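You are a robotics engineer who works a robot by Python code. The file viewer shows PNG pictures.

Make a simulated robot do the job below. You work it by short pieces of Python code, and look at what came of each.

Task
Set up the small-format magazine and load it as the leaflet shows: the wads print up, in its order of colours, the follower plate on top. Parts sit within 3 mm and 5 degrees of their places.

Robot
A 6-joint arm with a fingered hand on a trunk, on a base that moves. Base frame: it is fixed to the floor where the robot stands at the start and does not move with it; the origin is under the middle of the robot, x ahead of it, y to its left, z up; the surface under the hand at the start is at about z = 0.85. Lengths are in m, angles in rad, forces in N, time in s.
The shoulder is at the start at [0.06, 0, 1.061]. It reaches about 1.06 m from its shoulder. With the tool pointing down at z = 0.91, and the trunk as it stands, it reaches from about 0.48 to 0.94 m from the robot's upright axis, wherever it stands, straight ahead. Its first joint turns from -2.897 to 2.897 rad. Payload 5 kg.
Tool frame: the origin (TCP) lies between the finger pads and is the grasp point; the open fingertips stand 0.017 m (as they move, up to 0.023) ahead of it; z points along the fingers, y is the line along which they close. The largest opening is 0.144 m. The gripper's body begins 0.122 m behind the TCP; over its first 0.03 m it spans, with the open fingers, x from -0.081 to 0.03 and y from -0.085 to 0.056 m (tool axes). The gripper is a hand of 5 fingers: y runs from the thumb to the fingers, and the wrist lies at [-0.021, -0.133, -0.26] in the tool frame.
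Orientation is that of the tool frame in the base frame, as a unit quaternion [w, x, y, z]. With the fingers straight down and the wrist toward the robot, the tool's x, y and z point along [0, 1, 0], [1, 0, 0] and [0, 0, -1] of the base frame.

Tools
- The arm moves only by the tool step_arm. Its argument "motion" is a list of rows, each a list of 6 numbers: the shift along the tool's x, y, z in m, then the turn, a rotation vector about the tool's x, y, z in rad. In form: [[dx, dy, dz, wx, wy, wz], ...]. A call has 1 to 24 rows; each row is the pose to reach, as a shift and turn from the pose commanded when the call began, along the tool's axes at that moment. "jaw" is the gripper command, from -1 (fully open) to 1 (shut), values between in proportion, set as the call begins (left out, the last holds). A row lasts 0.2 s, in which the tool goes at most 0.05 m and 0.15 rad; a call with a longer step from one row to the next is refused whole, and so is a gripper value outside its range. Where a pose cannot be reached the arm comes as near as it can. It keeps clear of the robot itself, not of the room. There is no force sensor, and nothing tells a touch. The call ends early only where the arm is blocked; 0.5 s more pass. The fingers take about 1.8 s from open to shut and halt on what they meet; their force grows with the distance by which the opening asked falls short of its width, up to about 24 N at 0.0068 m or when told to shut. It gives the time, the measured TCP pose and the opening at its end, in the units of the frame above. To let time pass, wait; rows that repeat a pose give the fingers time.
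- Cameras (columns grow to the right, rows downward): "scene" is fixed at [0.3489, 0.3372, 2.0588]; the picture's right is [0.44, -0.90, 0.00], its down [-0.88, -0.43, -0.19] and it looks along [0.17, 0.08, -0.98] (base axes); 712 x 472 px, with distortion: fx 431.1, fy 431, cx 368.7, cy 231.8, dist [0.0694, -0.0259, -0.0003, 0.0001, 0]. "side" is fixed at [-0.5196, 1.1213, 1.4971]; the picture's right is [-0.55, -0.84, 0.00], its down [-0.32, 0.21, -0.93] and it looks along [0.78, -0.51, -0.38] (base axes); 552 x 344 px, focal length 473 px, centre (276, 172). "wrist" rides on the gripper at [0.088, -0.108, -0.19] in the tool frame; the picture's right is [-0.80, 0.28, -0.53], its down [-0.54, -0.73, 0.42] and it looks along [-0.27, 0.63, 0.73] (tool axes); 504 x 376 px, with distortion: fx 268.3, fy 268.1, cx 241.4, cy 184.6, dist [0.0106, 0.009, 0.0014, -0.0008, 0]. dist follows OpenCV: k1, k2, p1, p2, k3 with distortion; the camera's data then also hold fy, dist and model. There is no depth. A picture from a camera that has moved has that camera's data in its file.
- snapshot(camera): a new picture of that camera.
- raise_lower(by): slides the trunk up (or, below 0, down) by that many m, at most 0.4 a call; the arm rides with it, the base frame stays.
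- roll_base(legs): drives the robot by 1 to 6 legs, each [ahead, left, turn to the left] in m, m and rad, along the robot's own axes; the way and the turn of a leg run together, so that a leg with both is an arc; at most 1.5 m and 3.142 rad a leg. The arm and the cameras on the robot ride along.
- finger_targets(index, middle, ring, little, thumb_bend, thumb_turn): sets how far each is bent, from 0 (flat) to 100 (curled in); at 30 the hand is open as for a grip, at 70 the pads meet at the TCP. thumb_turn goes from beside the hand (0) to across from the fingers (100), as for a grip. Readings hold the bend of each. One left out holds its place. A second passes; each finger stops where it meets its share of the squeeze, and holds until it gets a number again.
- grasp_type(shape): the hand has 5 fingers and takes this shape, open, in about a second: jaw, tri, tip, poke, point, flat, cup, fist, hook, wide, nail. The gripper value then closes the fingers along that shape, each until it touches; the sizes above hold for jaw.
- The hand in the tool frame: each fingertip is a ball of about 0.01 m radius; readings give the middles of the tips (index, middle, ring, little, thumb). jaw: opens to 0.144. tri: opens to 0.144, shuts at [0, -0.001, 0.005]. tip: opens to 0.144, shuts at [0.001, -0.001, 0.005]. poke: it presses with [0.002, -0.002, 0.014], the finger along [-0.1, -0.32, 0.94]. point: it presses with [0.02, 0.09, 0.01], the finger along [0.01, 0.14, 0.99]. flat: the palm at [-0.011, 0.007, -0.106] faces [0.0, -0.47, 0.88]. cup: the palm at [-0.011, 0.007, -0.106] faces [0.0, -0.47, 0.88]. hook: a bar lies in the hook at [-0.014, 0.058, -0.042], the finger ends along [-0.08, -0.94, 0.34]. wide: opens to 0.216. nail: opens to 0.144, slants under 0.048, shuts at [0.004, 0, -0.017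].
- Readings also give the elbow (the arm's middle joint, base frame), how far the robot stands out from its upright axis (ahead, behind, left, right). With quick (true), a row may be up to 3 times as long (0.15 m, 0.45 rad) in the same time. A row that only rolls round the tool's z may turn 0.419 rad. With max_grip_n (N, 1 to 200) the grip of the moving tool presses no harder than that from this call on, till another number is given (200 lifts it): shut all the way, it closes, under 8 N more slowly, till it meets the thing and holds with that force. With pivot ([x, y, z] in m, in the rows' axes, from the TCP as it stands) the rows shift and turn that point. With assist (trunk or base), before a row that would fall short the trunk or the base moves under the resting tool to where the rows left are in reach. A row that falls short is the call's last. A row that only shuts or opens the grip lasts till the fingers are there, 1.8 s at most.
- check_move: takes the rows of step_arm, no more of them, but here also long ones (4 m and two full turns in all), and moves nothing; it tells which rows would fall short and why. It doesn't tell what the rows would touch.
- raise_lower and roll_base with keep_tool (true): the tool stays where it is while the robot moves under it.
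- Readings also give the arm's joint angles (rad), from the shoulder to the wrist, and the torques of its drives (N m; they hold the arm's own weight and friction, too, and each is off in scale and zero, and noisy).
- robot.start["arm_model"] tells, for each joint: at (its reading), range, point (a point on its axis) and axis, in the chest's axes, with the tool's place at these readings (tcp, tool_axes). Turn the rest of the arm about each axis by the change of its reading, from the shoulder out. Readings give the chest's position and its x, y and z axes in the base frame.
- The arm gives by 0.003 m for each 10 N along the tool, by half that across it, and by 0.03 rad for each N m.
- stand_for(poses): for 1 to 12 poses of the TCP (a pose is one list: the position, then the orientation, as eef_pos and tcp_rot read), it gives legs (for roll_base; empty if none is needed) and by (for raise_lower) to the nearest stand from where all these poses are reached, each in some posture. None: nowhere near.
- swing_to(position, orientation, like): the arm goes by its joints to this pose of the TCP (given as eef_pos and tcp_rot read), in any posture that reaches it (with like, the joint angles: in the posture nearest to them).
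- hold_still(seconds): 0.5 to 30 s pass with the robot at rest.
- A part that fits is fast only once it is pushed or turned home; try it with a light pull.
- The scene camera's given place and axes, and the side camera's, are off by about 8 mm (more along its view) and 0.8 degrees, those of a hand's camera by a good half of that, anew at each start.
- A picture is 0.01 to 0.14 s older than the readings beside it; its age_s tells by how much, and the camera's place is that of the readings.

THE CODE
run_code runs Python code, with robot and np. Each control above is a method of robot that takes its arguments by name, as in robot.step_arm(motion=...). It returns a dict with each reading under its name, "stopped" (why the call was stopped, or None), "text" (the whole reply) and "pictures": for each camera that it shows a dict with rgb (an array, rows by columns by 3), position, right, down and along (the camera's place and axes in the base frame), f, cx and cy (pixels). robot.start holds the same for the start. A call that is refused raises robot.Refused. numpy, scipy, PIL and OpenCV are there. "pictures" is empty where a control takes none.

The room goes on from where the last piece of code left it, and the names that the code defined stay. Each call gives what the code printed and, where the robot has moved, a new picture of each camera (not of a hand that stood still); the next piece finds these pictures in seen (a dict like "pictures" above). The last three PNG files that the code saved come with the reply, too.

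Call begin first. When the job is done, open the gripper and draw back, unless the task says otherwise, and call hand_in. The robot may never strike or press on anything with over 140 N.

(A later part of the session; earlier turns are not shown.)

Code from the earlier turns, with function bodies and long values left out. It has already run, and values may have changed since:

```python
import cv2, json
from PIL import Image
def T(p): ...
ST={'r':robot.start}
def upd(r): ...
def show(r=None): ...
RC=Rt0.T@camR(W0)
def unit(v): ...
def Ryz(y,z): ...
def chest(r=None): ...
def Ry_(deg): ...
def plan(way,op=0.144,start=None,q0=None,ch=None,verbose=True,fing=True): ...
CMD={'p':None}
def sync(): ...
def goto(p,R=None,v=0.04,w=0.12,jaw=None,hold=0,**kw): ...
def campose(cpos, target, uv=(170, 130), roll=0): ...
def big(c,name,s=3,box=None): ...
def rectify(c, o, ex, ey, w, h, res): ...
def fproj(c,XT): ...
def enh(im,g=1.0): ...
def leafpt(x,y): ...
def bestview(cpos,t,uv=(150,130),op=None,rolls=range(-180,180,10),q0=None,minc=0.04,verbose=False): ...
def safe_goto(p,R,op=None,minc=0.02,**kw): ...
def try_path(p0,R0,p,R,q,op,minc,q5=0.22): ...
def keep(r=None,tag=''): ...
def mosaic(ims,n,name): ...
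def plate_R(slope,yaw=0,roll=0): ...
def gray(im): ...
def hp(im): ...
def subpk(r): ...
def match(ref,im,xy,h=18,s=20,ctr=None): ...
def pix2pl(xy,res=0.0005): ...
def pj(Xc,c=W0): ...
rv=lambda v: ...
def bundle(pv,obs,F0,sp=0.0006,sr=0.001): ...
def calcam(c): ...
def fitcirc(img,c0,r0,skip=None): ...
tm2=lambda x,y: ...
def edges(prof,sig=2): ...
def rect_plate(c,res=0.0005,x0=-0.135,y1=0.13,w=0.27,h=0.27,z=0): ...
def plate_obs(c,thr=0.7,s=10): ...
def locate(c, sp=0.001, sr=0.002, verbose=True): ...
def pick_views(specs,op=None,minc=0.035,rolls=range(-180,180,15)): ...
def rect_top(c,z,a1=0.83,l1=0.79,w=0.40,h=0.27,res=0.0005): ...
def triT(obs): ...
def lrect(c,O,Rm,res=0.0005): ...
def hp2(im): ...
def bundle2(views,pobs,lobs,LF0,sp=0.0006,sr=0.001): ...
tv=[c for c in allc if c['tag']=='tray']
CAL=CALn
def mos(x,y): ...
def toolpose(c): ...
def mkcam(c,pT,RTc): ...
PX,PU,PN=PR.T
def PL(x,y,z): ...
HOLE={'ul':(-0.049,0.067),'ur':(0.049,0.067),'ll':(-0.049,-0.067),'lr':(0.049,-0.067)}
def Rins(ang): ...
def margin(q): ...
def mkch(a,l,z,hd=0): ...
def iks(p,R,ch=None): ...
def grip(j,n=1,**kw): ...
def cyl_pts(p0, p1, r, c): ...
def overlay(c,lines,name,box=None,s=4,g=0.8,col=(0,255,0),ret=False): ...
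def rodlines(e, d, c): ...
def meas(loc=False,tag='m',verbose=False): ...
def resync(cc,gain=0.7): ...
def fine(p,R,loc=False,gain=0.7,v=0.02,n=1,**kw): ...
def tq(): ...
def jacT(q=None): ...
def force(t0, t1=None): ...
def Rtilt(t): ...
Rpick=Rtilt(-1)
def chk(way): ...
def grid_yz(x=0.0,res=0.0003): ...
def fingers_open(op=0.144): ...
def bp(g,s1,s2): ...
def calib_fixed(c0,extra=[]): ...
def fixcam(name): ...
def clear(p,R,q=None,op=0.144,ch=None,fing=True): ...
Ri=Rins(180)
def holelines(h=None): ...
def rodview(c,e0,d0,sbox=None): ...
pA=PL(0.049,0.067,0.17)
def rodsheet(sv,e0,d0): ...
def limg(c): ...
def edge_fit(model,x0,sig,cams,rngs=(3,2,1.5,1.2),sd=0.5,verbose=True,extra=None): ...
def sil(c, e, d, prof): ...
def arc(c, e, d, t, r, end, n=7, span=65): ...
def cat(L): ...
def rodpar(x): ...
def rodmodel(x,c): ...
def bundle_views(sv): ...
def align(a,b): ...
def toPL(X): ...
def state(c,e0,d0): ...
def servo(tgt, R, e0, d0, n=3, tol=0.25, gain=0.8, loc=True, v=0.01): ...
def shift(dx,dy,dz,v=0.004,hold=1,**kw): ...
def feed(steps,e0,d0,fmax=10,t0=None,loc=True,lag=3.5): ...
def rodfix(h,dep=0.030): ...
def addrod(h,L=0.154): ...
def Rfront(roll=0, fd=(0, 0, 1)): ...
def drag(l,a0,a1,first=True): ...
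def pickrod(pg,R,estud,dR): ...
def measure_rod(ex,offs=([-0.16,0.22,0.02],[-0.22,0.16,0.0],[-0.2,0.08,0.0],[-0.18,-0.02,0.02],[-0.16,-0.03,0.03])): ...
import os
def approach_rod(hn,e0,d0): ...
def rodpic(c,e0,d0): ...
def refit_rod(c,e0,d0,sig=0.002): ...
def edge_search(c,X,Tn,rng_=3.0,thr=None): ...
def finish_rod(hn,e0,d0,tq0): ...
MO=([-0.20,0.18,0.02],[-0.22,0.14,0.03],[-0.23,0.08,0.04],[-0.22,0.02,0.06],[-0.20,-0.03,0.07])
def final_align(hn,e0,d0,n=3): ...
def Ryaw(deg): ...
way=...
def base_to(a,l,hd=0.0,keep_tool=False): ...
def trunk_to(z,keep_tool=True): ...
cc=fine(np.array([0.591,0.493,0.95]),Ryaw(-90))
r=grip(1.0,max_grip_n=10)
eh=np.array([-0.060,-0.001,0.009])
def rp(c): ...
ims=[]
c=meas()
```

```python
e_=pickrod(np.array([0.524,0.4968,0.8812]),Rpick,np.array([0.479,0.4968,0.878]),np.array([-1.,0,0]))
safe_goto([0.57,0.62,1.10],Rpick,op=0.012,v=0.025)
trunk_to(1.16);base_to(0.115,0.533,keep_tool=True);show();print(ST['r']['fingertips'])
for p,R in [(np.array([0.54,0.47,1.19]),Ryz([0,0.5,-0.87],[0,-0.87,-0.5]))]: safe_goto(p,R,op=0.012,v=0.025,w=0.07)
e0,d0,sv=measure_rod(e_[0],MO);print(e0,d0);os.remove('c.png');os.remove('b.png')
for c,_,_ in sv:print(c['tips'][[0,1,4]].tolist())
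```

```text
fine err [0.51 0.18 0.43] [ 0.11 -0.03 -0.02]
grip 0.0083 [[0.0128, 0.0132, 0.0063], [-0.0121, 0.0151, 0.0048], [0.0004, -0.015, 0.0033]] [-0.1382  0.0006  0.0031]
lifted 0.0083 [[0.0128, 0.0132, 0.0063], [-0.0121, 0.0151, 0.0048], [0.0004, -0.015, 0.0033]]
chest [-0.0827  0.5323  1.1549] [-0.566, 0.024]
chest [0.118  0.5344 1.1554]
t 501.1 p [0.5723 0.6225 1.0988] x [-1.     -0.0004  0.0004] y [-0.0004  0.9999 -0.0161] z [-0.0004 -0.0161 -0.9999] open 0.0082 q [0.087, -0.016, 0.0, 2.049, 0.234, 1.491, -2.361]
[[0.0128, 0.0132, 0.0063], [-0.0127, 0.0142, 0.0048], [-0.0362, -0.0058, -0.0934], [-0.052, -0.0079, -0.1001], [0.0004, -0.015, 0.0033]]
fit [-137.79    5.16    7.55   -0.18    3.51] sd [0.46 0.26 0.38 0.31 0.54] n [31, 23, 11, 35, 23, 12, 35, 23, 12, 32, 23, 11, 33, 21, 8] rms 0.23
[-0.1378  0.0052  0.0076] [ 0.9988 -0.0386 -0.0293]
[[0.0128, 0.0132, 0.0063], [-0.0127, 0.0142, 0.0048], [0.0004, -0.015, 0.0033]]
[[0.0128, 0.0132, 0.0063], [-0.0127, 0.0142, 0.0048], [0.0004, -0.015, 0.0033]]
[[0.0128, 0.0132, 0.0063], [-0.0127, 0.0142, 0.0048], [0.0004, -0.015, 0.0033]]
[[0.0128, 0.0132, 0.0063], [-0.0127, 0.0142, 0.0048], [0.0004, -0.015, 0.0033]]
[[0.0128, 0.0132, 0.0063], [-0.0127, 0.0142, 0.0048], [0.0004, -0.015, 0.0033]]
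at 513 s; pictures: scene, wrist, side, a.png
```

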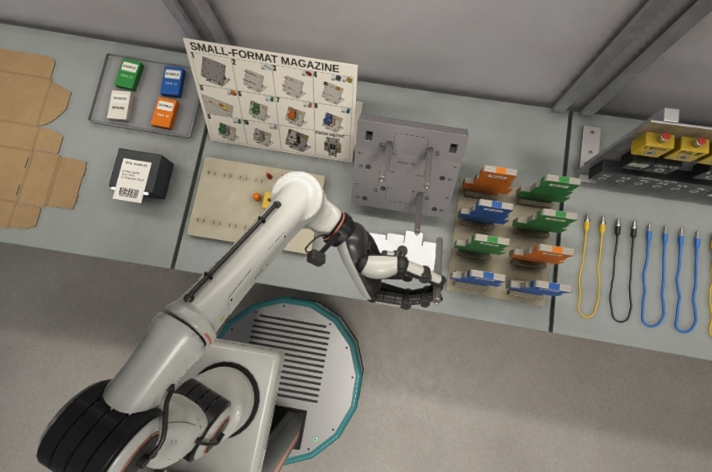

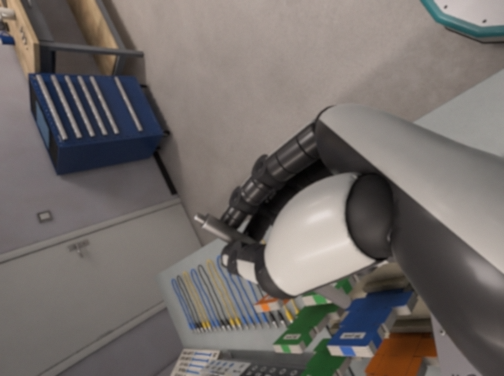

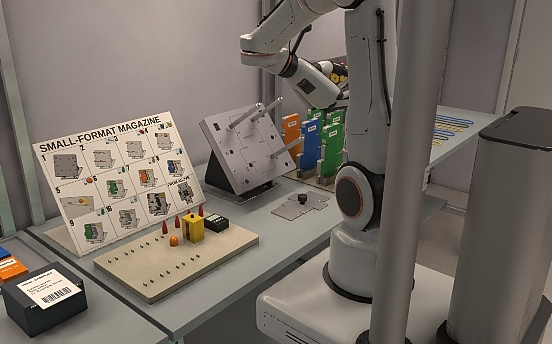

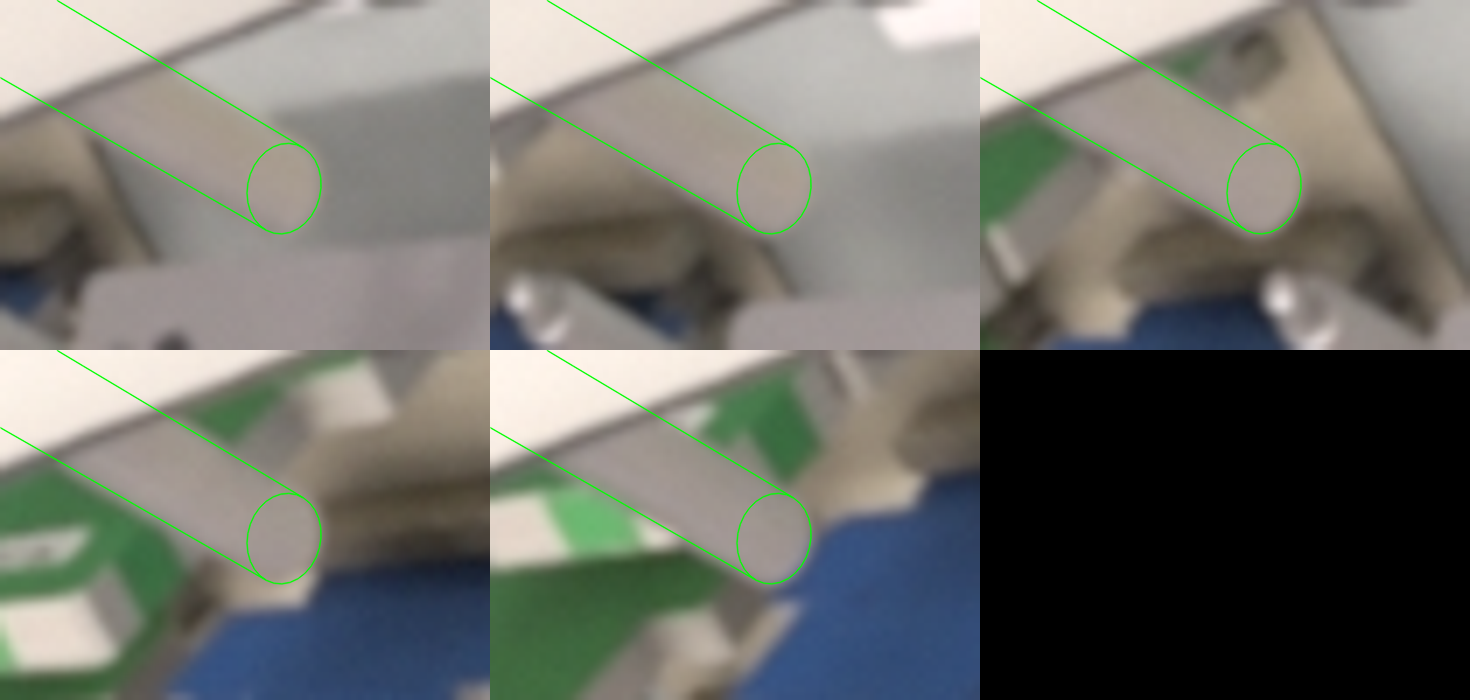

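```python
safe_goto(pA+[-0.23,0.11,0.0],Ri,op=0.012,v=0.025)
c=approach_rod('ll',e0,d0)
e0,d0=final_align('ll',e0,d0,4)
c,tq0=feed([1.5,1.5,1.5,1.5,2,2],e0,d0,fmax=5,lag=2.5)
if state(c,e0,d0)[0][2]<-5: finish_rod('ll',e0,d0,tq0)
else: rodpic(c,e0,d0)
```

```text
locate n=9 dp [ 0.2  -0.46 -0.97] dr [ 0.   -0.08  0.06] rms 0.10
 err [ 1.01 -0.69 -1.75] tilt [ 0.07 -0.22]
 err [-0.2   0.39 -0.84] tilt [ 0.15 -0.23]
 err [ 0.44  0.65 -0.68] [ 0.09 -0.18]
locate n=10 dp [-0.37 -0.26 -1.4 ] dr [ 0.03 -0.02  0.03] rms 0.13
 err [-0.71  0.12  0.67] [ 0.2  -0.17]
locate n=10 dp [-0.37 -0.29 -1.34] dr [ 0.05 -0.01  0.04] rms 0.14
 err [-0.66  0.14  0.61] [ 0.2  -0.16]
locate n=10 dp [-0.19 -0.08 -0.45] dr [-0.02 -0.03  0.02] rms 0.13
[[0.0121, 0.0135, 0.0053], [-0.0119, 0.0141, 0.0054], [-0.0005, -0.0152, 0.0039]]
fit [-137.81    4.7     6.98   -0.42    3.65] sd [0.1  0.23 0.3  0.28 0.44] n [35] rms 0.46
err [ 0.03  0.02 -0.34] [ 0.47 -0.28]
e [-49.2 -67.1   1.2] tilt [ 0.4 -0.3] F [0. 0. 0.] lag 0.0 op 0.0077
e [-49.3 -67.2  -0.9] tilt [ 0.4 -0.2] F [-0.5 -0.   0.7] lag -0.7 op 0.0069
e [-49.1 -67.1  -2.3] tilt [ 0.4 -0.3] F [-0.1 -0.3  1.3] lag -0.5 op 0.0068
e [-49.1 -67.   -3.7] tilt [ 0.3 -0.2] F [ 0.4 -0.1 -1.4] lag -0.4 op 0.0068
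e [-49.3 -66.1  -4.3] tilt [ 0.4 -0.3] F [-0.2  0.1  0.3] lag 1.0 op 0.0068
e [-49.5 -66.1  -5.7] tilt [ 0.4 -0.3] F [ 0.7 -0.5 -2.1] lag 1.6 op 0.0068
e [-49.6 -67.2 -23.9] tilt [ 0.4 -0. ] F [ 1.  -2.  -3.4] lag 0.0 op 0.0085
e [-49.4 -66.5 -27. ] tilt [ 0.4 -0.1] F [ 0.5 -2.1 -3.1] lag -1.1 op 0.0085
e [-49.3 -67.4 -28.9] tilt [ 0.3 -0.1] F [ 0.6 -2.1 -2.3] lag -1.0 op 0.0071
e [-48.2 -67.6 -29.5] tilt [ 0.2 -0.2] F [ 1.5 -2.2  2.1] lag 0.4 op 0.0073
e [-48.6 -67.8 -29.7] tilt [ 0.1 -0.2] F [ 1.2 -2.6  7.3] lag 2.1 op 0.0072
e [-48.1 -68.5 -30.3] tilt [-0.  -0.1] F [ 1.9 -2.6 11.7] lag 3.6 op 0.007
at 536 s; pictures: scene, wrist, side, a.png
```

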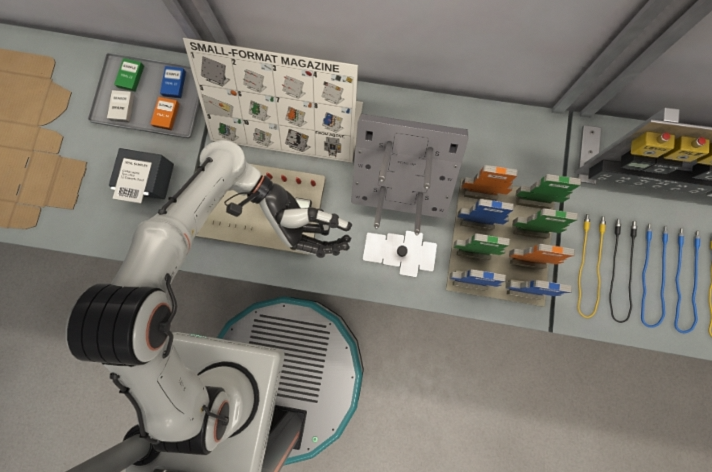

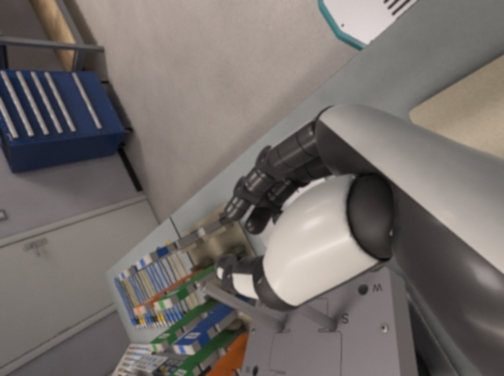

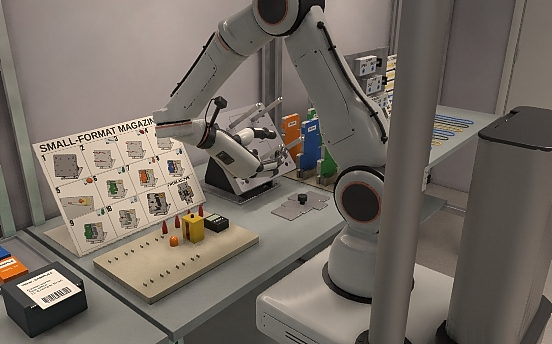

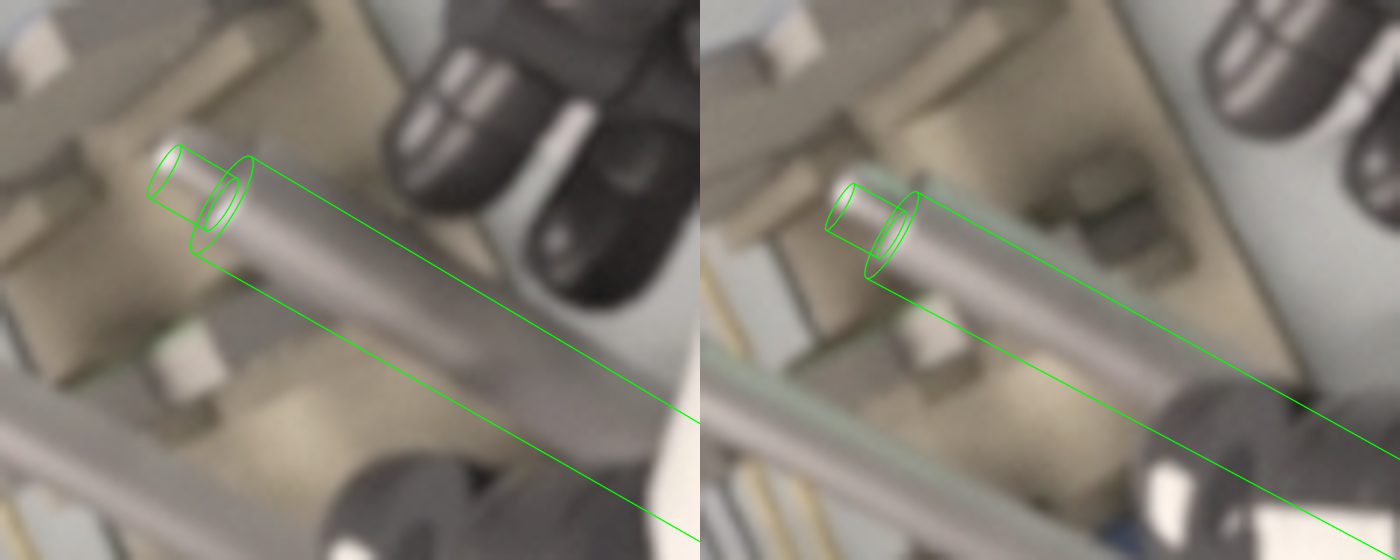

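```python
def side_rect(c,base,d=np.array([0,0,1.]),w=0.03,h0=-0.006,h1=0.046,res=0.00008,grid=True,g=0.7):
    o=T(c['position']);v=o-base;v=unit(v-d*(v@d));ex=np.cross(d,v)
    im=enh(rectify(c,base-ex*w/2+d*h1,ex,-d,w,h1-h0,res),g).copy()
    if grid:
        for k in range(0,int(h1*1000),5):
            y=int((h1-k/1000)/res);cv2.line(im,(0,y),(40 if k%10 else 70,y),(0,255,0),1)
        for k in (-6.5,0,6.5):
            x=int((w/2+k/1000)/res);cv2.line(im,(x,0),(x,im.shape[0]),(0,255,0),1)
    return im
TIPS=[np.array([0.7586,0.5647,0.8715]),np.array([0.7584,0.5231,0.8715]),np.array([0.7579,0.4814,0.8715]),np.array([0.7581,0.4395,0.8715])]
LAMP=np.array([0.6925,0.5885,0.8715])
ims=[side_rect(tv[6],TIPS[2]),side_rect(tv[6],TIPS[3]),side_rect(tv[5],TIPS[0]),side_rect(tv[6],LAMP),side_rect(tv[5],LAMP)]
mosaic(ims,5,'a.png')
for c,b in ((tv[6],TIPS[2]),(tv[5],TIPS[0]),(tv[6],LAMP)):
    v=T(c['position'])-b;print(np.degrees(np.arcsin(v[2]/np.linalg.norm(v))))
```

```text
28.430924089751098
42.584219447346904
34.794273550728256
at 536 s; pictures: a.png
```

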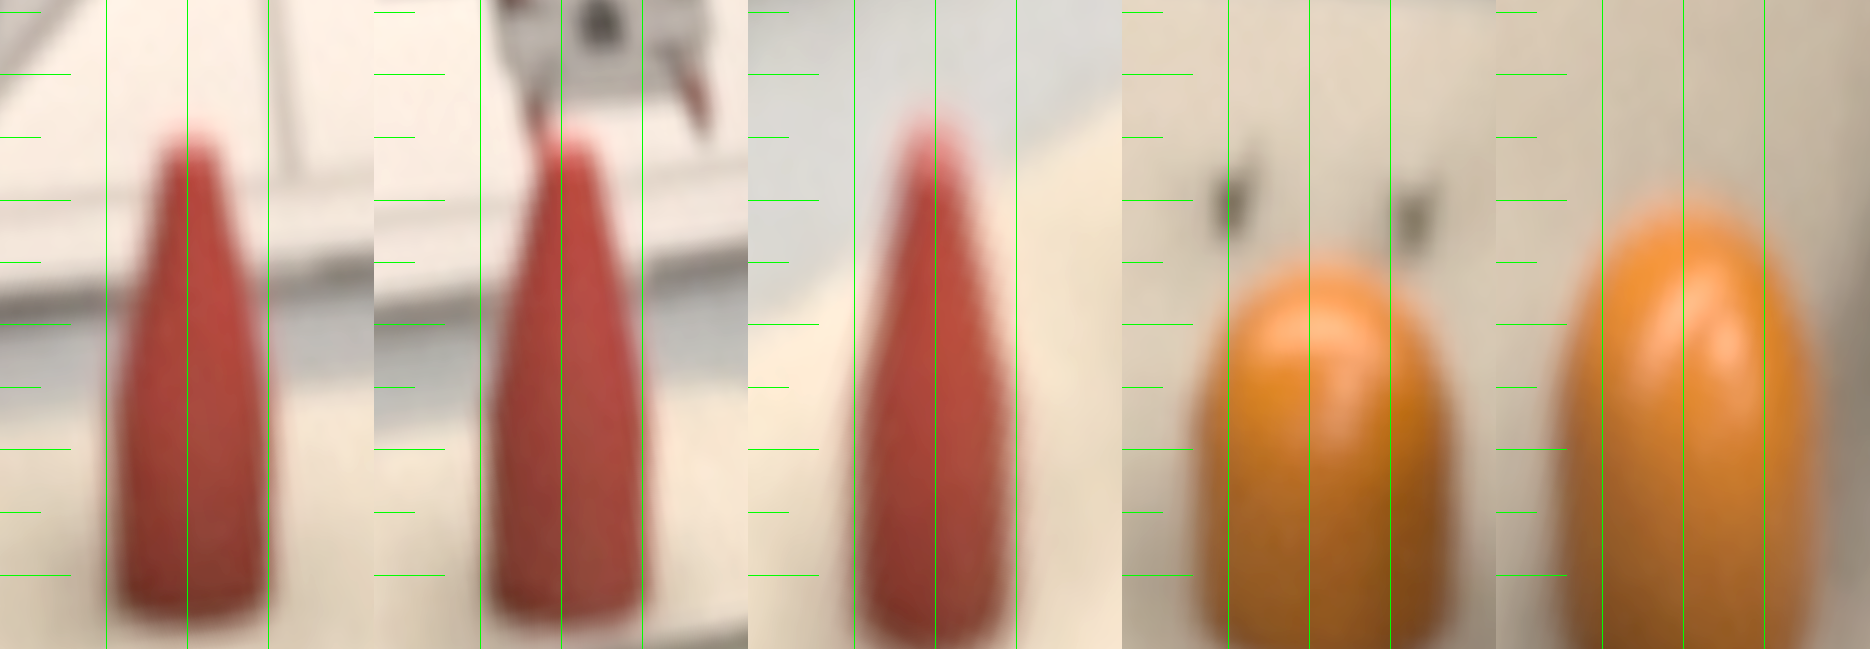

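```python
def Rax(down,ydir,phi=0):
    # part axis 'down' (toward its base) lies at (sin phi,0,cos phi) in the tool
    return Ryz(ydir,down)@rv([0,-np.radians(phi),0])
def ydirP(roll): return PU*np.cos(np.radians(roll))+PX*np.sin(np.radians(roll))
for chp in ((-0.05,0.38,1.16),(-0.05,0.38,1.02),(-0.05,0.45,1.10)):
    ch=mkch(*chp);print(chp)
    qs=iks(TIPS[1]+[0,0,0.016],Rax([0,0,-1],[1,0,0],15),ch);print(' pick',[np.round(q,2).tolist() for q in qs if q[5]>0])
    for roll in (-45,0,45,90):
        o=[]
        for h in ('ur','ll'):
            qs=[q for q in iks(PL(*HOLE[h],0.165),Rax(-PN,ydirP(roll),15),ch) if q[5]>0];o.append(np.round(qs[0],2).tolist() if qs else None)
        print(' ',roll,o)
```

```text
(-0.05, 0.38, 1.16)
 pick [[-0.3, 0.86, 0.0, 1.36, -1.04, 0.58, 0.77]]
  -45 [[0.63, 0.39, 0.0, 1.89, 1.67, 1.26, 2.77], [0.55, 0.37, 0.0, 2.31, 1.82, 1.47, 2.3]]
  0 [[0.44, 0.27, 0.0, 2.09, 2.58, 0.94, 2.95], [0.28, 0.3, 0.0, 2.44, 2.68, 1.39, 2.61]]
  45 [[0.24, 0.21, 0.0, 2.0, -2.44, 0.6, 2.71], [0.03, 0.2, 0.0, 2.35, -2.6, 1.0, 2.85]]
  90 [[0.2, 0.27, 0.0, 1.69, -1.14, 0.77, 2.01], [0.01, 0.17, 0.0, 2.11, -1.5, 0.78, 2.59]]
(-0.05, 0.38, 1.02)
 pick [[-0.3, 0.68, 0.0, 1.3, -0.85, 0.79, 0.41]]
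  -45 [None, [0.55, 0.04, 0.0, 2.26, 1.77, 1.2, 2.74]]
  0 [None, [0.28, -0.08, 0.0, 2.4, 2.82, 0.88, 2.82]]
  45 [[0.24, 0.06, 0.0, 1.81, -1.74, 0.44, 2.03], [0.03, -0.09, 0.0, 2.25, -2.16, 0.74, 2.44]]
  90 [[0.2, 0.22, 0.0, 1.41, -0.97, 1.05, 1.59], [0.01, -0.0, 0.0, 1.94, -1.21, 0.96, 2.07]]
(-0.05, 0.45, 1.1)
 pick [[-0.19, 0.73, 0.0, 1.43, -0.9, 0.56, 0.55]]
  -45 [[0.73, 0.41, 0.0, 1.69, 1.5, 1.28, 2.99], [0.69, 0.3, 0.0, 2.18, 1.65, 1.41, 2.54]]
  0 [None, [0.46, 0.18, 0.0, 2.37, 2.52, 1.17, 2.83]]
  45 [[0.38, 0.18, 0.0, 1.87, -2.37, 0.38, 2.67], [0.22, 0.08, 0.0, 2.3, -2.64, 0.76, 2.87]]
  90 [[0.33, 0.29, 0.0, 1.52, -0.93, 0.79, 1.69], [0.17, 0.09, 0.0, 2.03, -1.31, 0.7, 2.29]]
at 536 s; pictures: none, as the robot has not moved
```

```python
for p,R in [(np.array([0.58,0.47,1.19]),Ryz([0,0.5,-0.87],[0,-0.87,-0.5])),(np.array([0.62,0.62,1.15]),Rpick)]: safe_goto(p,R,op=0.03)
base_to(-0.05,0.533);base_to(-0.05,0.38);trunk_to(1.03);show()
Rn=Ryz([1,0,0],[0,0,-1]);Rf=Rax(-PN,ydirP(90),0)
way=[(np.array([0.58,0.45,1.17]),Rn),(PL(-0.049,0.063,0.24),Rf),(PL(-0.049,-0.071,0.22),Rf)]
plan(way,op=0.0);print(chk(way)[:100])
```

```text
chest [-0.0522  0.5336  1.1565]
chest [-0.0514  0.3793  1.1566]
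chest [-0.0513  0.3788  1.029 ] [-0.438, 0.152]
t 545.9 p [0.4527 0.4655 1.1489] x [-1.     -0.0067 -0.0055] y [-0.0066  0.9998 -0.017 ] z [ 0.0056 -0.017  -0.9998] open 0.029 q [0.084, 0.044, 0.0, 1.545, -0.014, 1.962, -2.306]
ik 0.0000 dq 0.09 [-0.12 -0.02  0.    1.57 -0.39  1.11 -0.16] {}
ik 0.0000 dq 0.09 [ 0.01 -0.11  0.    1.83 -1.23  0.93  2.14] {}
ik 0.0000 dq 0.07 [ 0.01 -0.23  0.    2.24 -1.48  0.78  2.57] {'rod_ll': (0.051, 13)}
would fall short: row 2, 3 (row 2: joint 5 at its end (1 is at the shoulder); short by 0.138 m and 2
at 546 s; pictures: scene, wrist, side
```

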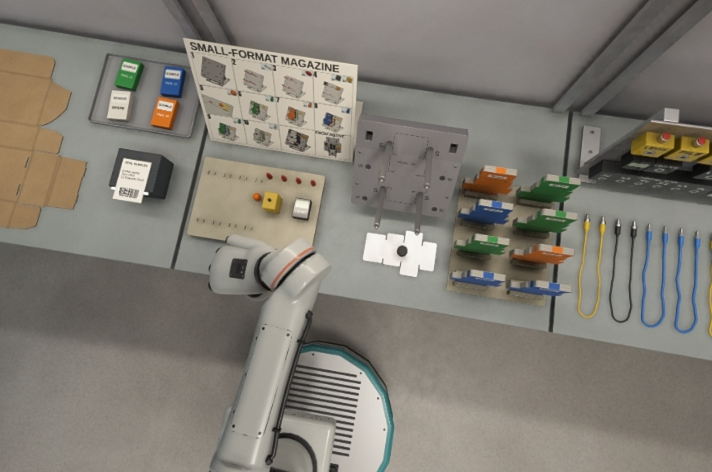

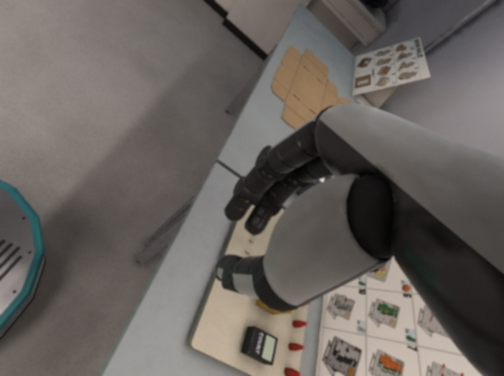

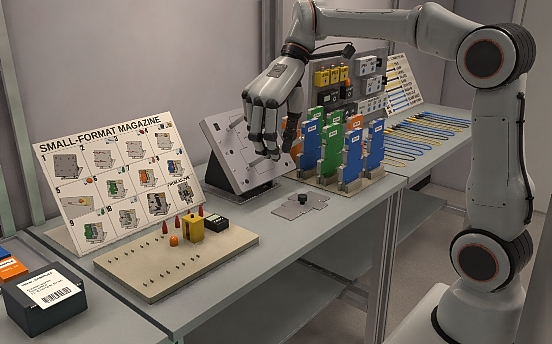

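```python
safe_goto(*way[0],op=0.03);print(chk(way[1:])[:100])
safe_goto(*way[1],op=0.03);grip(1.0,max_grip_n=5);print(ST['r']['fingertips'])
def rodaxis(h,x):
    # x: offset of the stud's top from its nominal place (X,Y), and depth error
    top=PL(HOLE[h][0]+x[0],HOLE[h][1]+x[1],0.153+x[2]);mid=PL(*HOLE[h],-0.015);d=unit(top-mid);return top-d*0.183,d
def handmask(c,X):
    # True where X is not hidden by the hand (rough polygon)
    u=fproj(c,X);P_=np.array([(214,270),(214,195),(250,150),(315,110),(335,98),(380,105),(510,150),(510,380),(465,380),(392,272),(300,312),(262,305)],np.float32)
    return np.array([cv2.pointPolygonTest(P_,(float(a),float(b)),False)<0 for a,b in u])
_es2=edge_search
def edge_search(c,X,Tn,rng_=3.0,thr=None):
    u,n,w=_es2(c,X,Tn,rng_,thr)
    if c.get('mask'):w=w*handmask(c,X)
    return u,n,w
def fit_stud(h,cams,x0=(0,-0.004,0),verbose=True,sz=0.0005,rngs=(4,3,2,1.5)):
    def model(x,c):
        e,d=rodaxis(h,x);ts=lambda a,b,n,r=0.0065:[(t,r) for t in np.linspace(a,b,n)]
        return cat([sil(c,e,d,ts(0.12,0.174,12)),sil(c,e,d,ts(0.180,0.182,2,0.0035)),arc(c,e,d,0.183,0.0035,1,5)])
    for c in cams:c['mask']=True;c['thr']=0.006
    return edge_fit(model,x0,[0.004,0.004,sz],cams,rngs=rngs,verbose=verbose)
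def studpics(h,x,cams,s=9):
    ims=[]
    for c in cams:
        e,d=rodaxis(h,x);u=fproj(c,e+d*0.17)[0].astype(int);u=np.clip(u,25,[478,350])
        ims.append(overlay(c,rodlines(e,d,c),'',(u[0]-25,u[1]-25,u[0]+25,u[1]+25),s,ret=True))
    return ims
rv_=[]
for X,Y,Z,phi in ((0.0,-0.02,0.21,0),(0.06,-0.03,0.2,15),(0.06,-0.11,0.2,15),(0.02,-0.13,0.21,0)):
    safe_goto(PL(X,Y,Z),Rax(-PN,ydirP(90),phi),op=0.0,hold=1);rv_.append(meas(True,verbose=True))
mosaic([c['rgb'] for c in rv_],2,'a.png')
```

```text
every row is in reach
fingertips at the last pose, as now bent (base frame): [[0.494, 0.376, 1.109],
[[0.0129, 0.007, 0.0064], [-0.0116, 0.0075, 0.0057], [-0.0347, -0.0105, -0.0797], [-0.0518, -0.0125, -0.0874], [-0.0003, -0.0078, 0.0051]]
locate n=19 dp [-0.07 -0.36  0.04] dr [ 0.06  0.03 -0.08] rms 0.11
locate n=18 dp [ 0.42 -0.24 -0.68] dr [-0.04  0.05 -0.02] rms 0.09
locate n=12 dp [-0.85 -0.26  0.43] dr [-0.08  0.04  0.  ] rms 0.11
locate n=19 dp [-0.32 -0.4   0.55] dr [ 0.05 -0.01 -0.01] rms 0.10
at 560 s; pictures: scene, wrist, side, a.png
```

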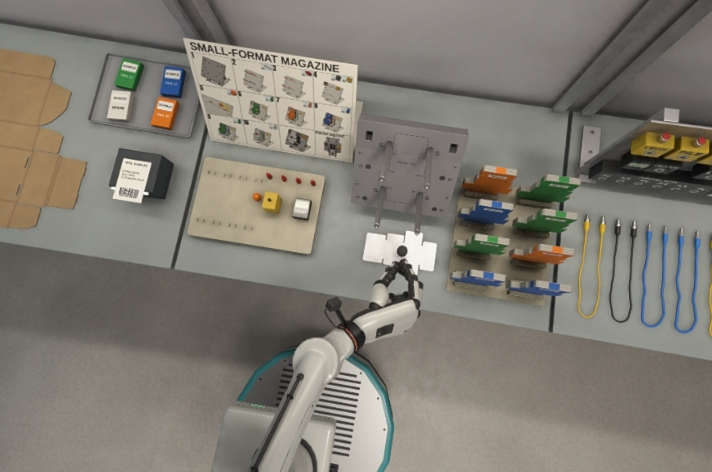

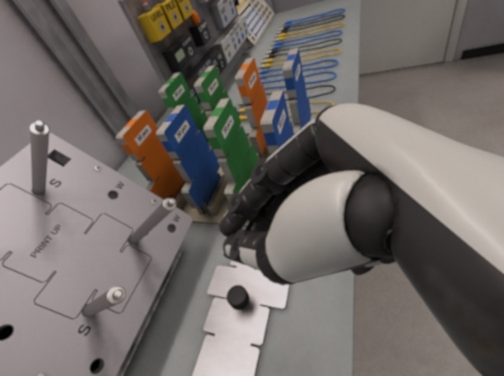

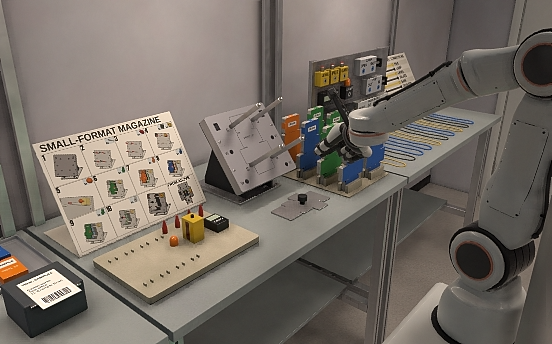

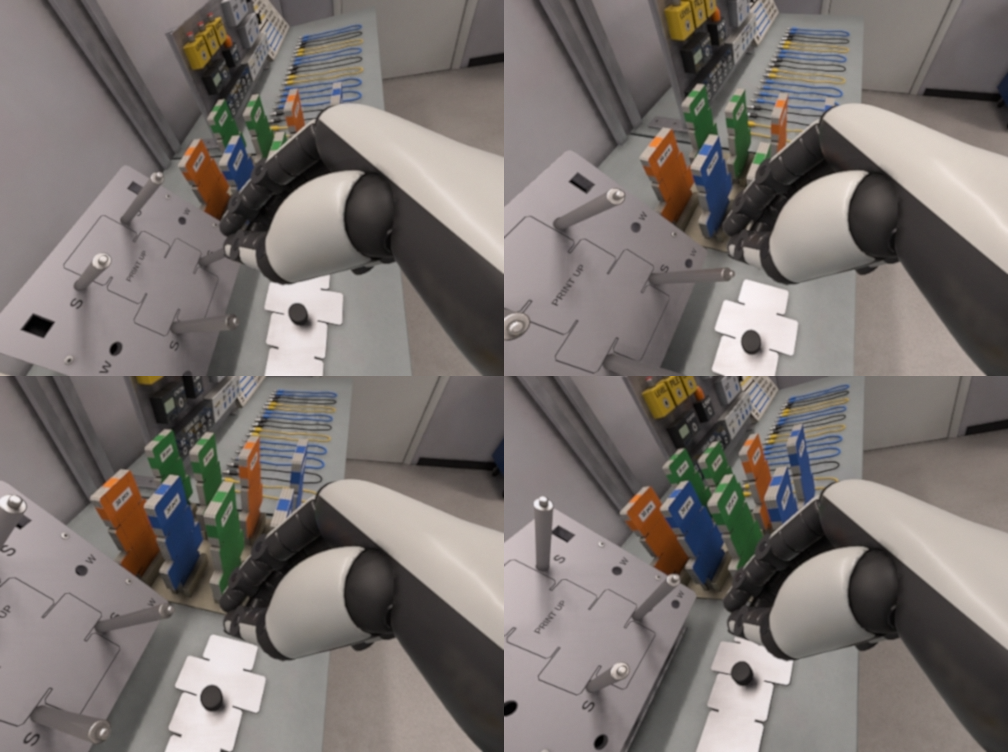

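```python
def visible(c,X,m=12):
    u=fproj(c,X[None])[0];return m<u[0]<504-m and m<u[1]<376-m and handmask(c,X[None])[0]
STUD={};ims=[]
for h in HOLE:
    cams=[c for c in rv_ if visible(c,PL(*HOLE[h],0.15))]
    STUD[h]=fit_stud(h,cams,sz=0.002,rngs=(6,4,3,2,1.5));ims+=(studpics(h,STUD[h],cams,8)+[np.zeros((400,400,3),np.uint8)]*4)[:4]
mosaic(ims,4,'a.png')
```

```text
fit [-3.71 -4.41  1.13] sd [0.54 0.12 1.83] n [33] rms 0.31
fit [-2.02 -4.35 -1.7 ] sd [0.16 0.09 0.48] n [33, 32, 33] rms 0.40
fit [ 0.77 -3.83 -5.92] sd [0.09 0.16 0.59] n [28, 27, 32] rms 0.48
fit [-1.32 -4.12  0.05] sd [0.3  0.19 0.73] n [30, 32] rms 0.35
at 560 s; pictures: a.png
```

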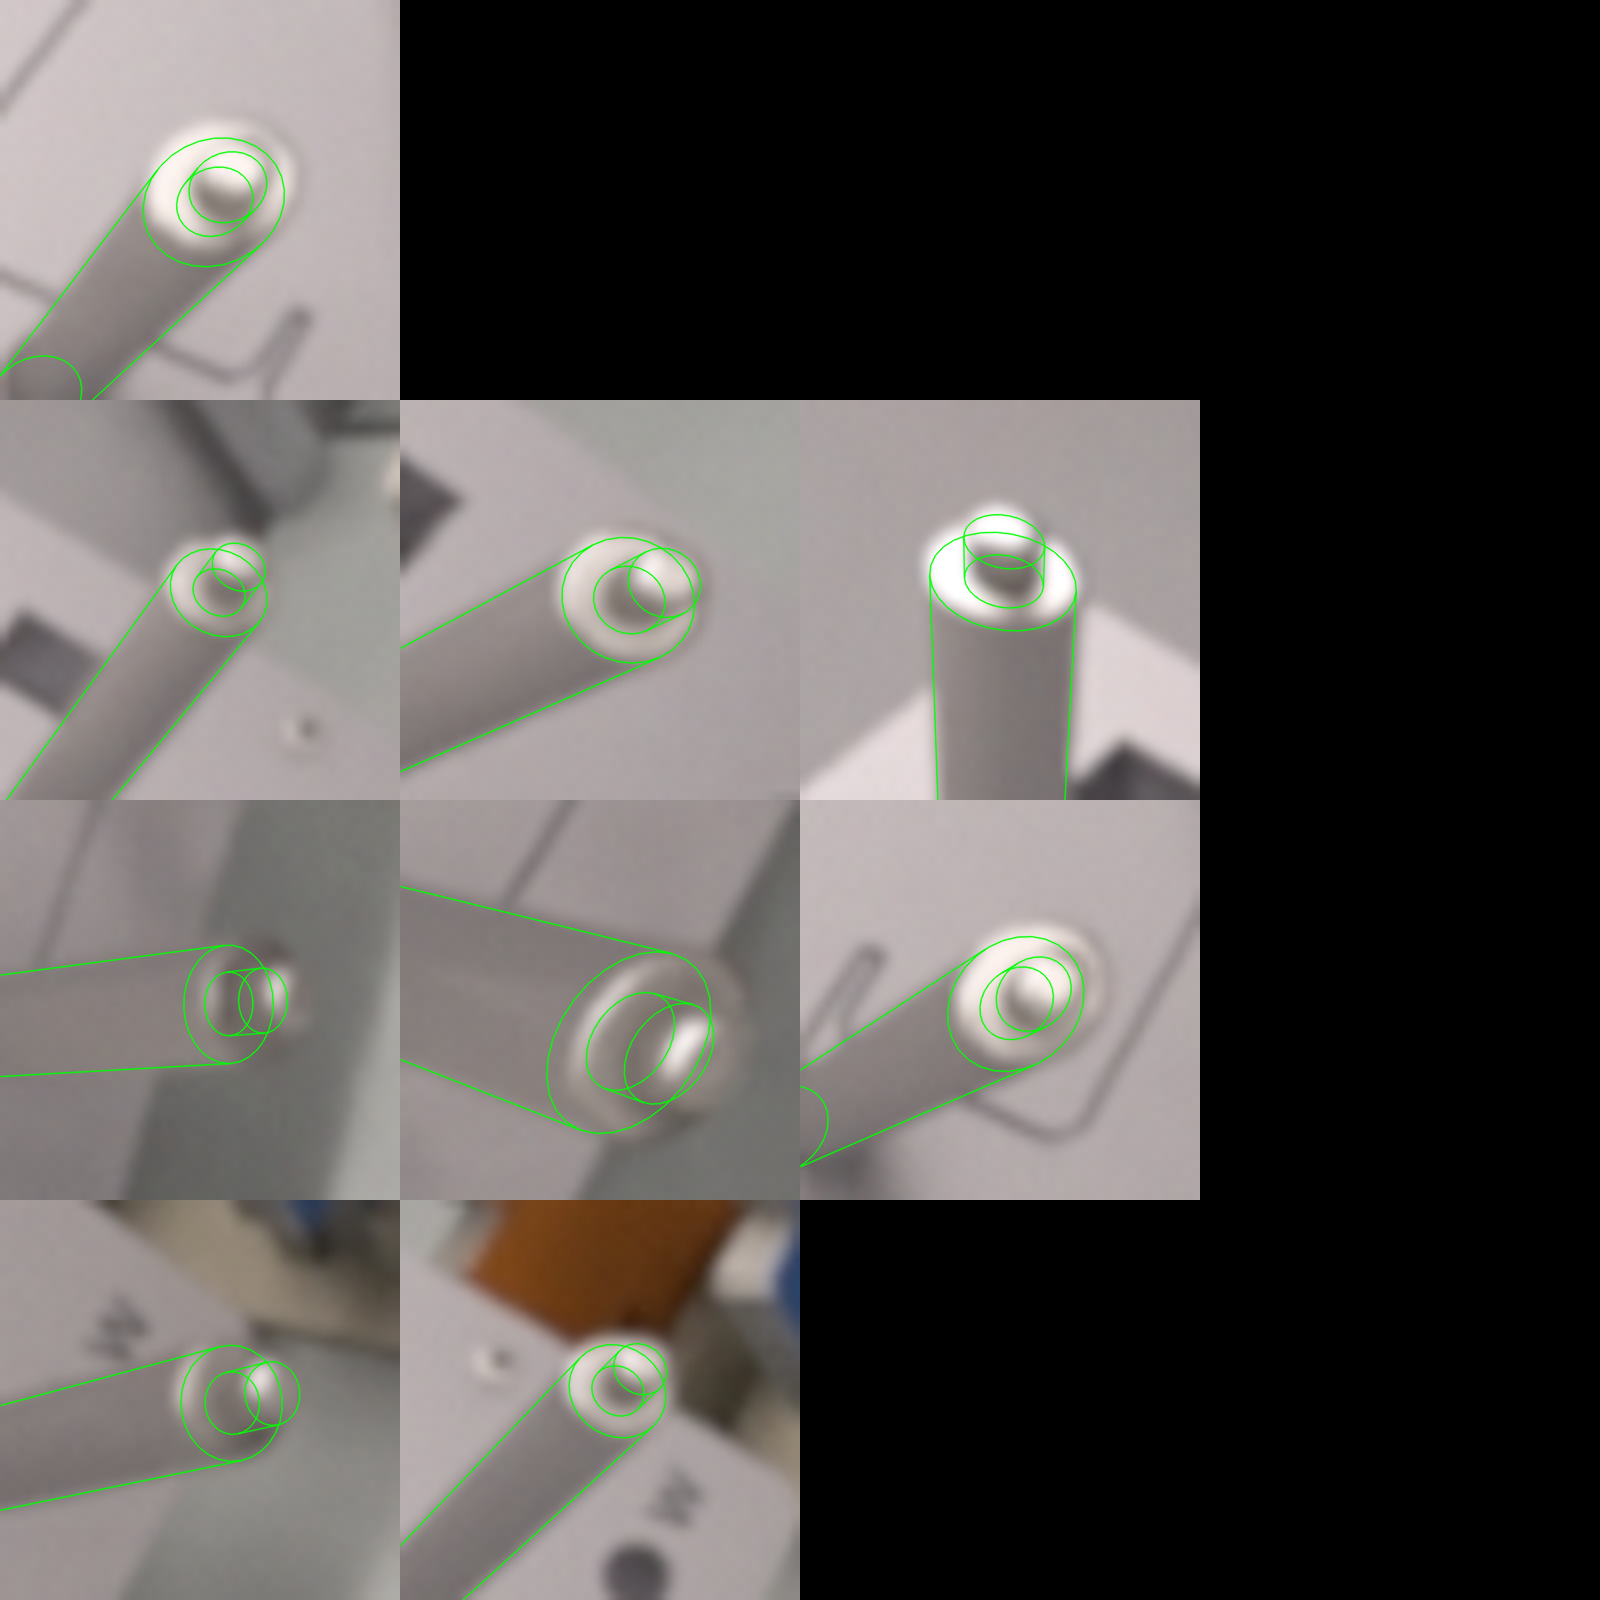

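```python
def cam_on_axis(h,x,dist=0.20,uv=(120,250)):
    e,d=rodaxis(h,x);top=e+d*0.175
    dt=RC@unit([(uv[0]-241.4)/268.3,(uv[1]-184.6)/268.1,1])
    R=Rax(-PN,ydirP(90),0);R=align(R@dt,-d)@R
    return top+d*dist-R@CAL['p'],R
AX={}
for h in ('lr','ll','ul','ur'):
    p,R=cam_on_axis(h,[STUD[h][0],STUD[h][1],0],0.215)
    try:
        way=[(CMD['p']+PN*0.03,CMD['R']),(p+PN*0.05,R),(p,R)];ok,q=plan(way,op=0.0,verbose=False);print(h,toPL(p),clear(p,R,q,0.0),np.round(q,2))
    except RuntimeError as e:print(e)
```

```text
lr [ 0.101  -0.1507  0.1422] {'table': (0.114, 25), 'wall': (0.493, 11), 'leaf': (0.365, 13), 'plate': (0.125, 11), 'rack': (-0.006, 18), 'tray': (0.321, 20), 'yellow': (0.41, 20), 'board': (0.344, 16), 'printer': (0.699, 36), 'rod_ur': (0.192, 11), 'rod_lr': (0.068, 20), 'lamp': (0.481, 20), 'counter': (0.34, 20), 'tips': (0.368, 13), 'rod_ul': (0.23, 20), 'rod_ll': (0.132, 20)} [ 0.61  0.08  0.    2.21 -0.7  -0.25  2.06]
ll [ 0.0049 -0.1505  0.1416] {'table': (0.113, 25), 'wall': (0.492, 11), 'leaf': (0.311, 13), 'plate': (0.124, 11), 'rack': (0.085, 5), 'tray': (0.236, 20), 'yellow': (0.319, 20), 'board': (0.431, 16), 'printer': (0.621, 20), 'rod_ur': (0.185, 14), 'rod_lr': (0.052, 14), 'lamp': (0.391, 20), 'counter': (0.252, 13), 'tips': (0.287, 13), 'rod_ul': (0.192, 11), 'rod_ll': (0.068, 20)} [ 0.4  -0.03  0.    2.34  0.16 -0.2   1.3 ]
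ul [ 0.0007 -0.017   0.1428] {'table': (0.22, 25), 'wall': (0.411, 11), 'leaf': (0.294, 13), 'plate': (0.124, 12), 'rack': (0.105, 7), 'tray': (0.3, 13), 'yellow': (0.339, 20), 'board': (0.41, 18), 'printer': (0.63, 35), 'rod_ur': (0.053, 14), 'rod_lr': (0.018, 24), 'lamp': (0.413, 20), 'counter': (0.296, 13), 'tips': (0.297, 13), 'rod_ul': (0.067, 20), 'rod_ll': (0.037, 20)} [ 0.3   0.01  0.    2.01 -0.9   0.2   2.2 ]
ur [ 0.1003 -0.017   0.1423] {'table': (0.219, 25), 'wall': (0.411, 11), 'leaf': (0.351, 13), 'plate': (0.124, 12), 'rack': (0.027, 25), 'tray': (0.375, 20), 'yellow': (0.429, 20), 'board': (0.314, 18), 'printer': (0.699, 36), 'rod_ur': (0.068, 20), 'rod_lr': (0.038, 20), 'lamp': (0.501, 20), 'counter': (0.375, 20), 'tips': (0.378, 13), 'rod_ul': (0.132, 20), 'rod_ll': (0.117, 20)} [0.51 0.12 0.   1.88 0.4  0.16 0.81]
at 560 s; pictures: none, as the robot has not moved
```

```python
import inspect
from PIL import Image
for n in ['scene','side','wrist']:
    r=robot.snapshot(camera=n); im=r['pictures'][n]['rgb']
    Image.fromarray(im).resize((im.shape[1]*2,im.shape[0]*2),Image.LANCZOS).save(f'/tmp/{n}.png')
show()
import os; print(os.getcwd(), [f for f in os.listdir('.') if f.endswith('png')][:100], [f for f in os.listdir('/tmp') if f.endswith('png')][:100])
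```

```text
t 559.8 p [0.5422 0.172  1.0478] x [ 0.6164 -0.0018  0.7875] y [-0.0013 -1.     -0.0013] z [ 0.7875 -0.0002 -0.6164] open 0.0 q [0.222, -0.227, 0.0, 2.375, -1.698, 0.534, 2.845]
/workdir/runs/start0 ['a.png'] ['wrist.png', 'scene.png', 'side.png']
at 560 s; pictures: scene.png, side.png, wrist.png
```

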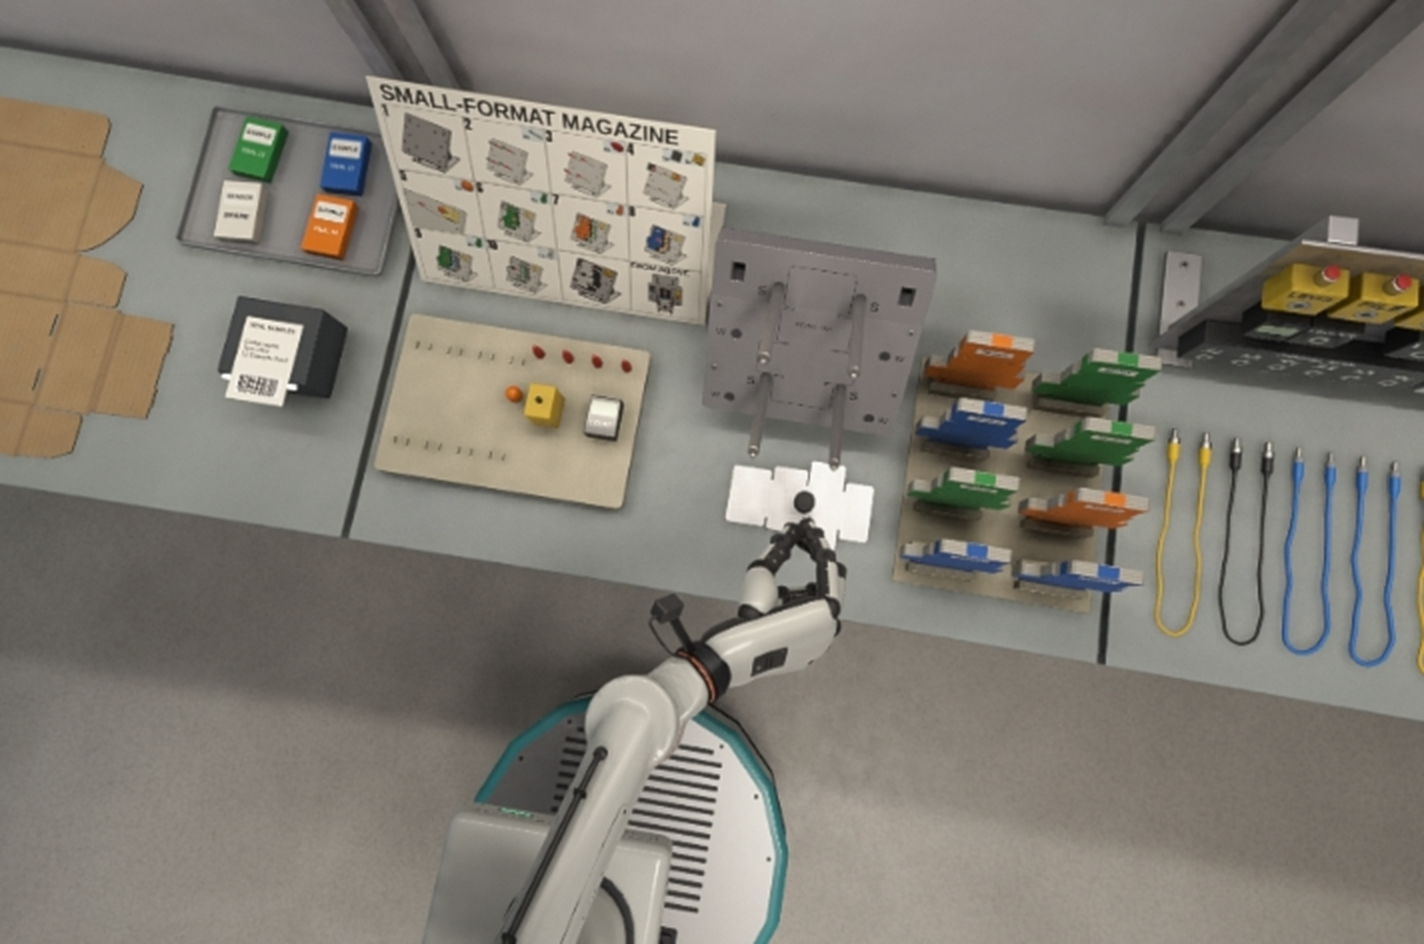

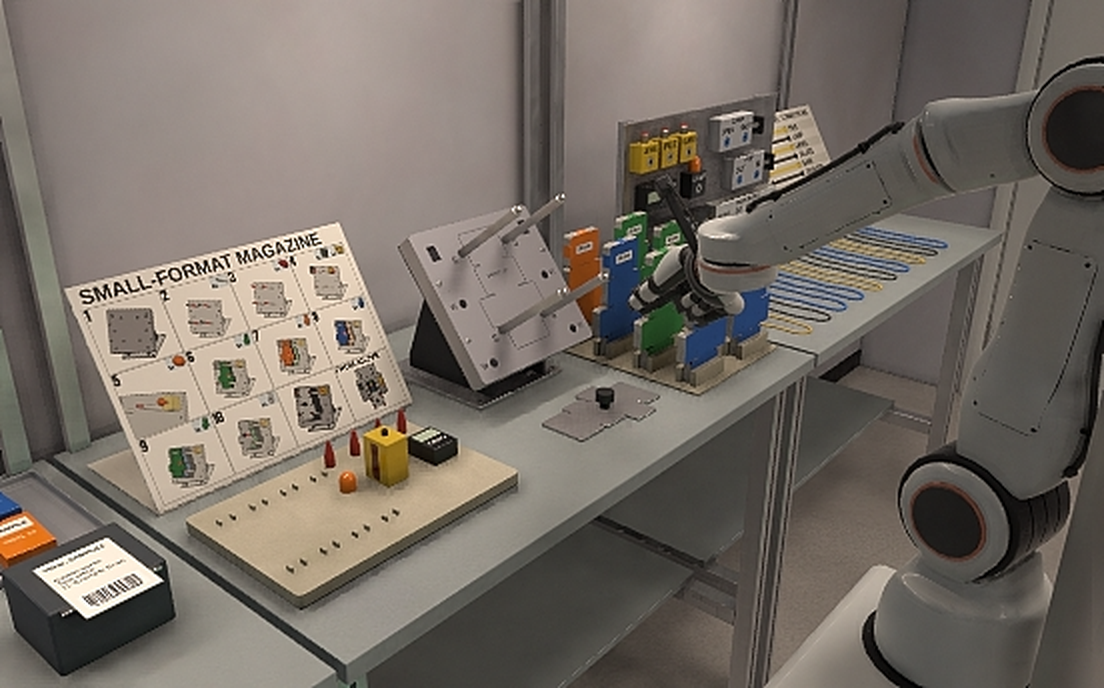

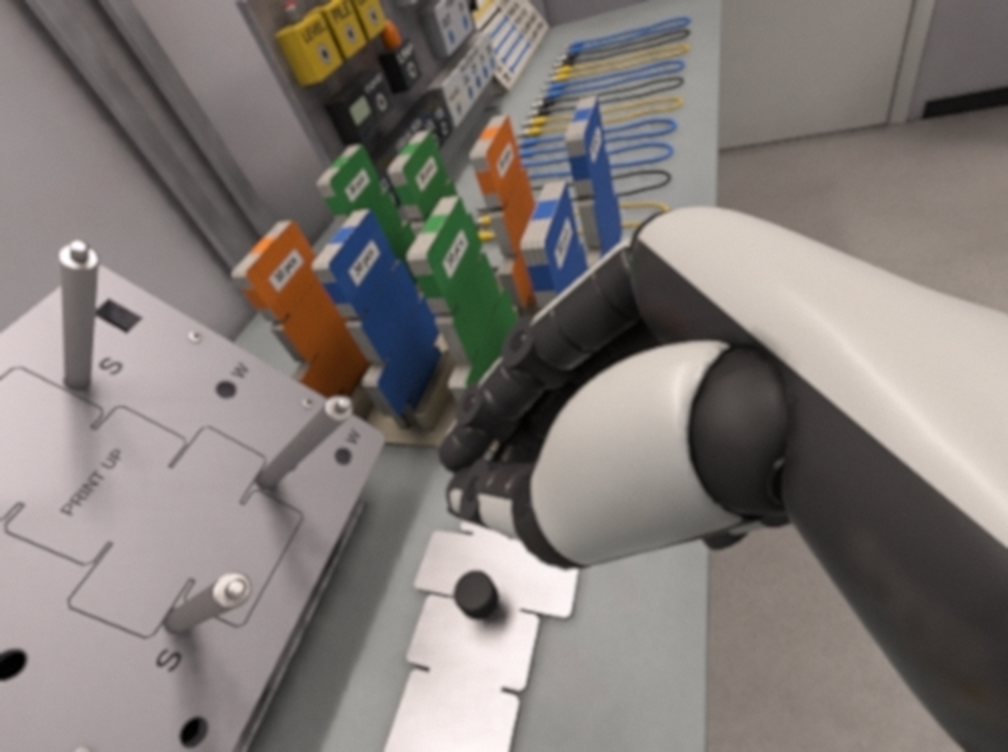

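```python
sync()
grip(0.9,max_grip_n=200); grip(1.0,3)
print(ST['r']['text'])
c=meas(True,verbose=True)
for h in ['ul','ur','ll','lr']:
    print(h, fproj(c,PL(*HOLE[h],0.153)))
print(len(rv_))
```

```text
clock: 562.2
eef_pos: [0.4682, 0.3228, 1.048]
tcp_rot: [-0.066, 0.889, 0.131, 0.434]
opening: 0.0
shape: tri
bend: [71.0, 71.0, 98.0, 99.0, 71.0, 100.0]
fingertips: [[0.0129, 0.0054, 0.0052], [-0.0114, 0.0038, 0.0044], [-0.0353, -0.0099, -0.0847], [-0.0512, -0.0111, -0.094], [0.0015, -0.0061, 0.0033]]
joint angles: [0.223, -0.227, 0.0, 2.374, -1.691, 0.534, 2.838]
joint torques: [1.49, -15.55, 1.12, -24.87, -1.74, 0.33, -0.12]
elbow: [-0.1419, 0.3607, 1.3828]
joints allow a turn about the tool's z of: [3.84, -0.175]
trunk travel left (down, up): [-0.438, 0.152]
robot x, y, heading: [-0.1587, 0.3475, 0.292]
stands out: [0.624, 0.319, 0.319, 0.319]
chest position: [-0.1601, 0.3469, 1.0291]
chest axes: [[0.958, 0.2869, -0.0004], [-0.2869, 0.958, -0.0001], [0.0003, 0.0002, 1.0]]
locate n=19 dp [-0.47 -0.49  0.21] dr [0.01 0.03 0.01] rms 0.10
ul [[-85.6924 205.8053]]
ur [[ 35.1494 118.8657]]
ll [[111.9237 293.0126]]
lr [[168.359  198.6699]]
4
at 562 s; pictures: scene, wrist, side
```

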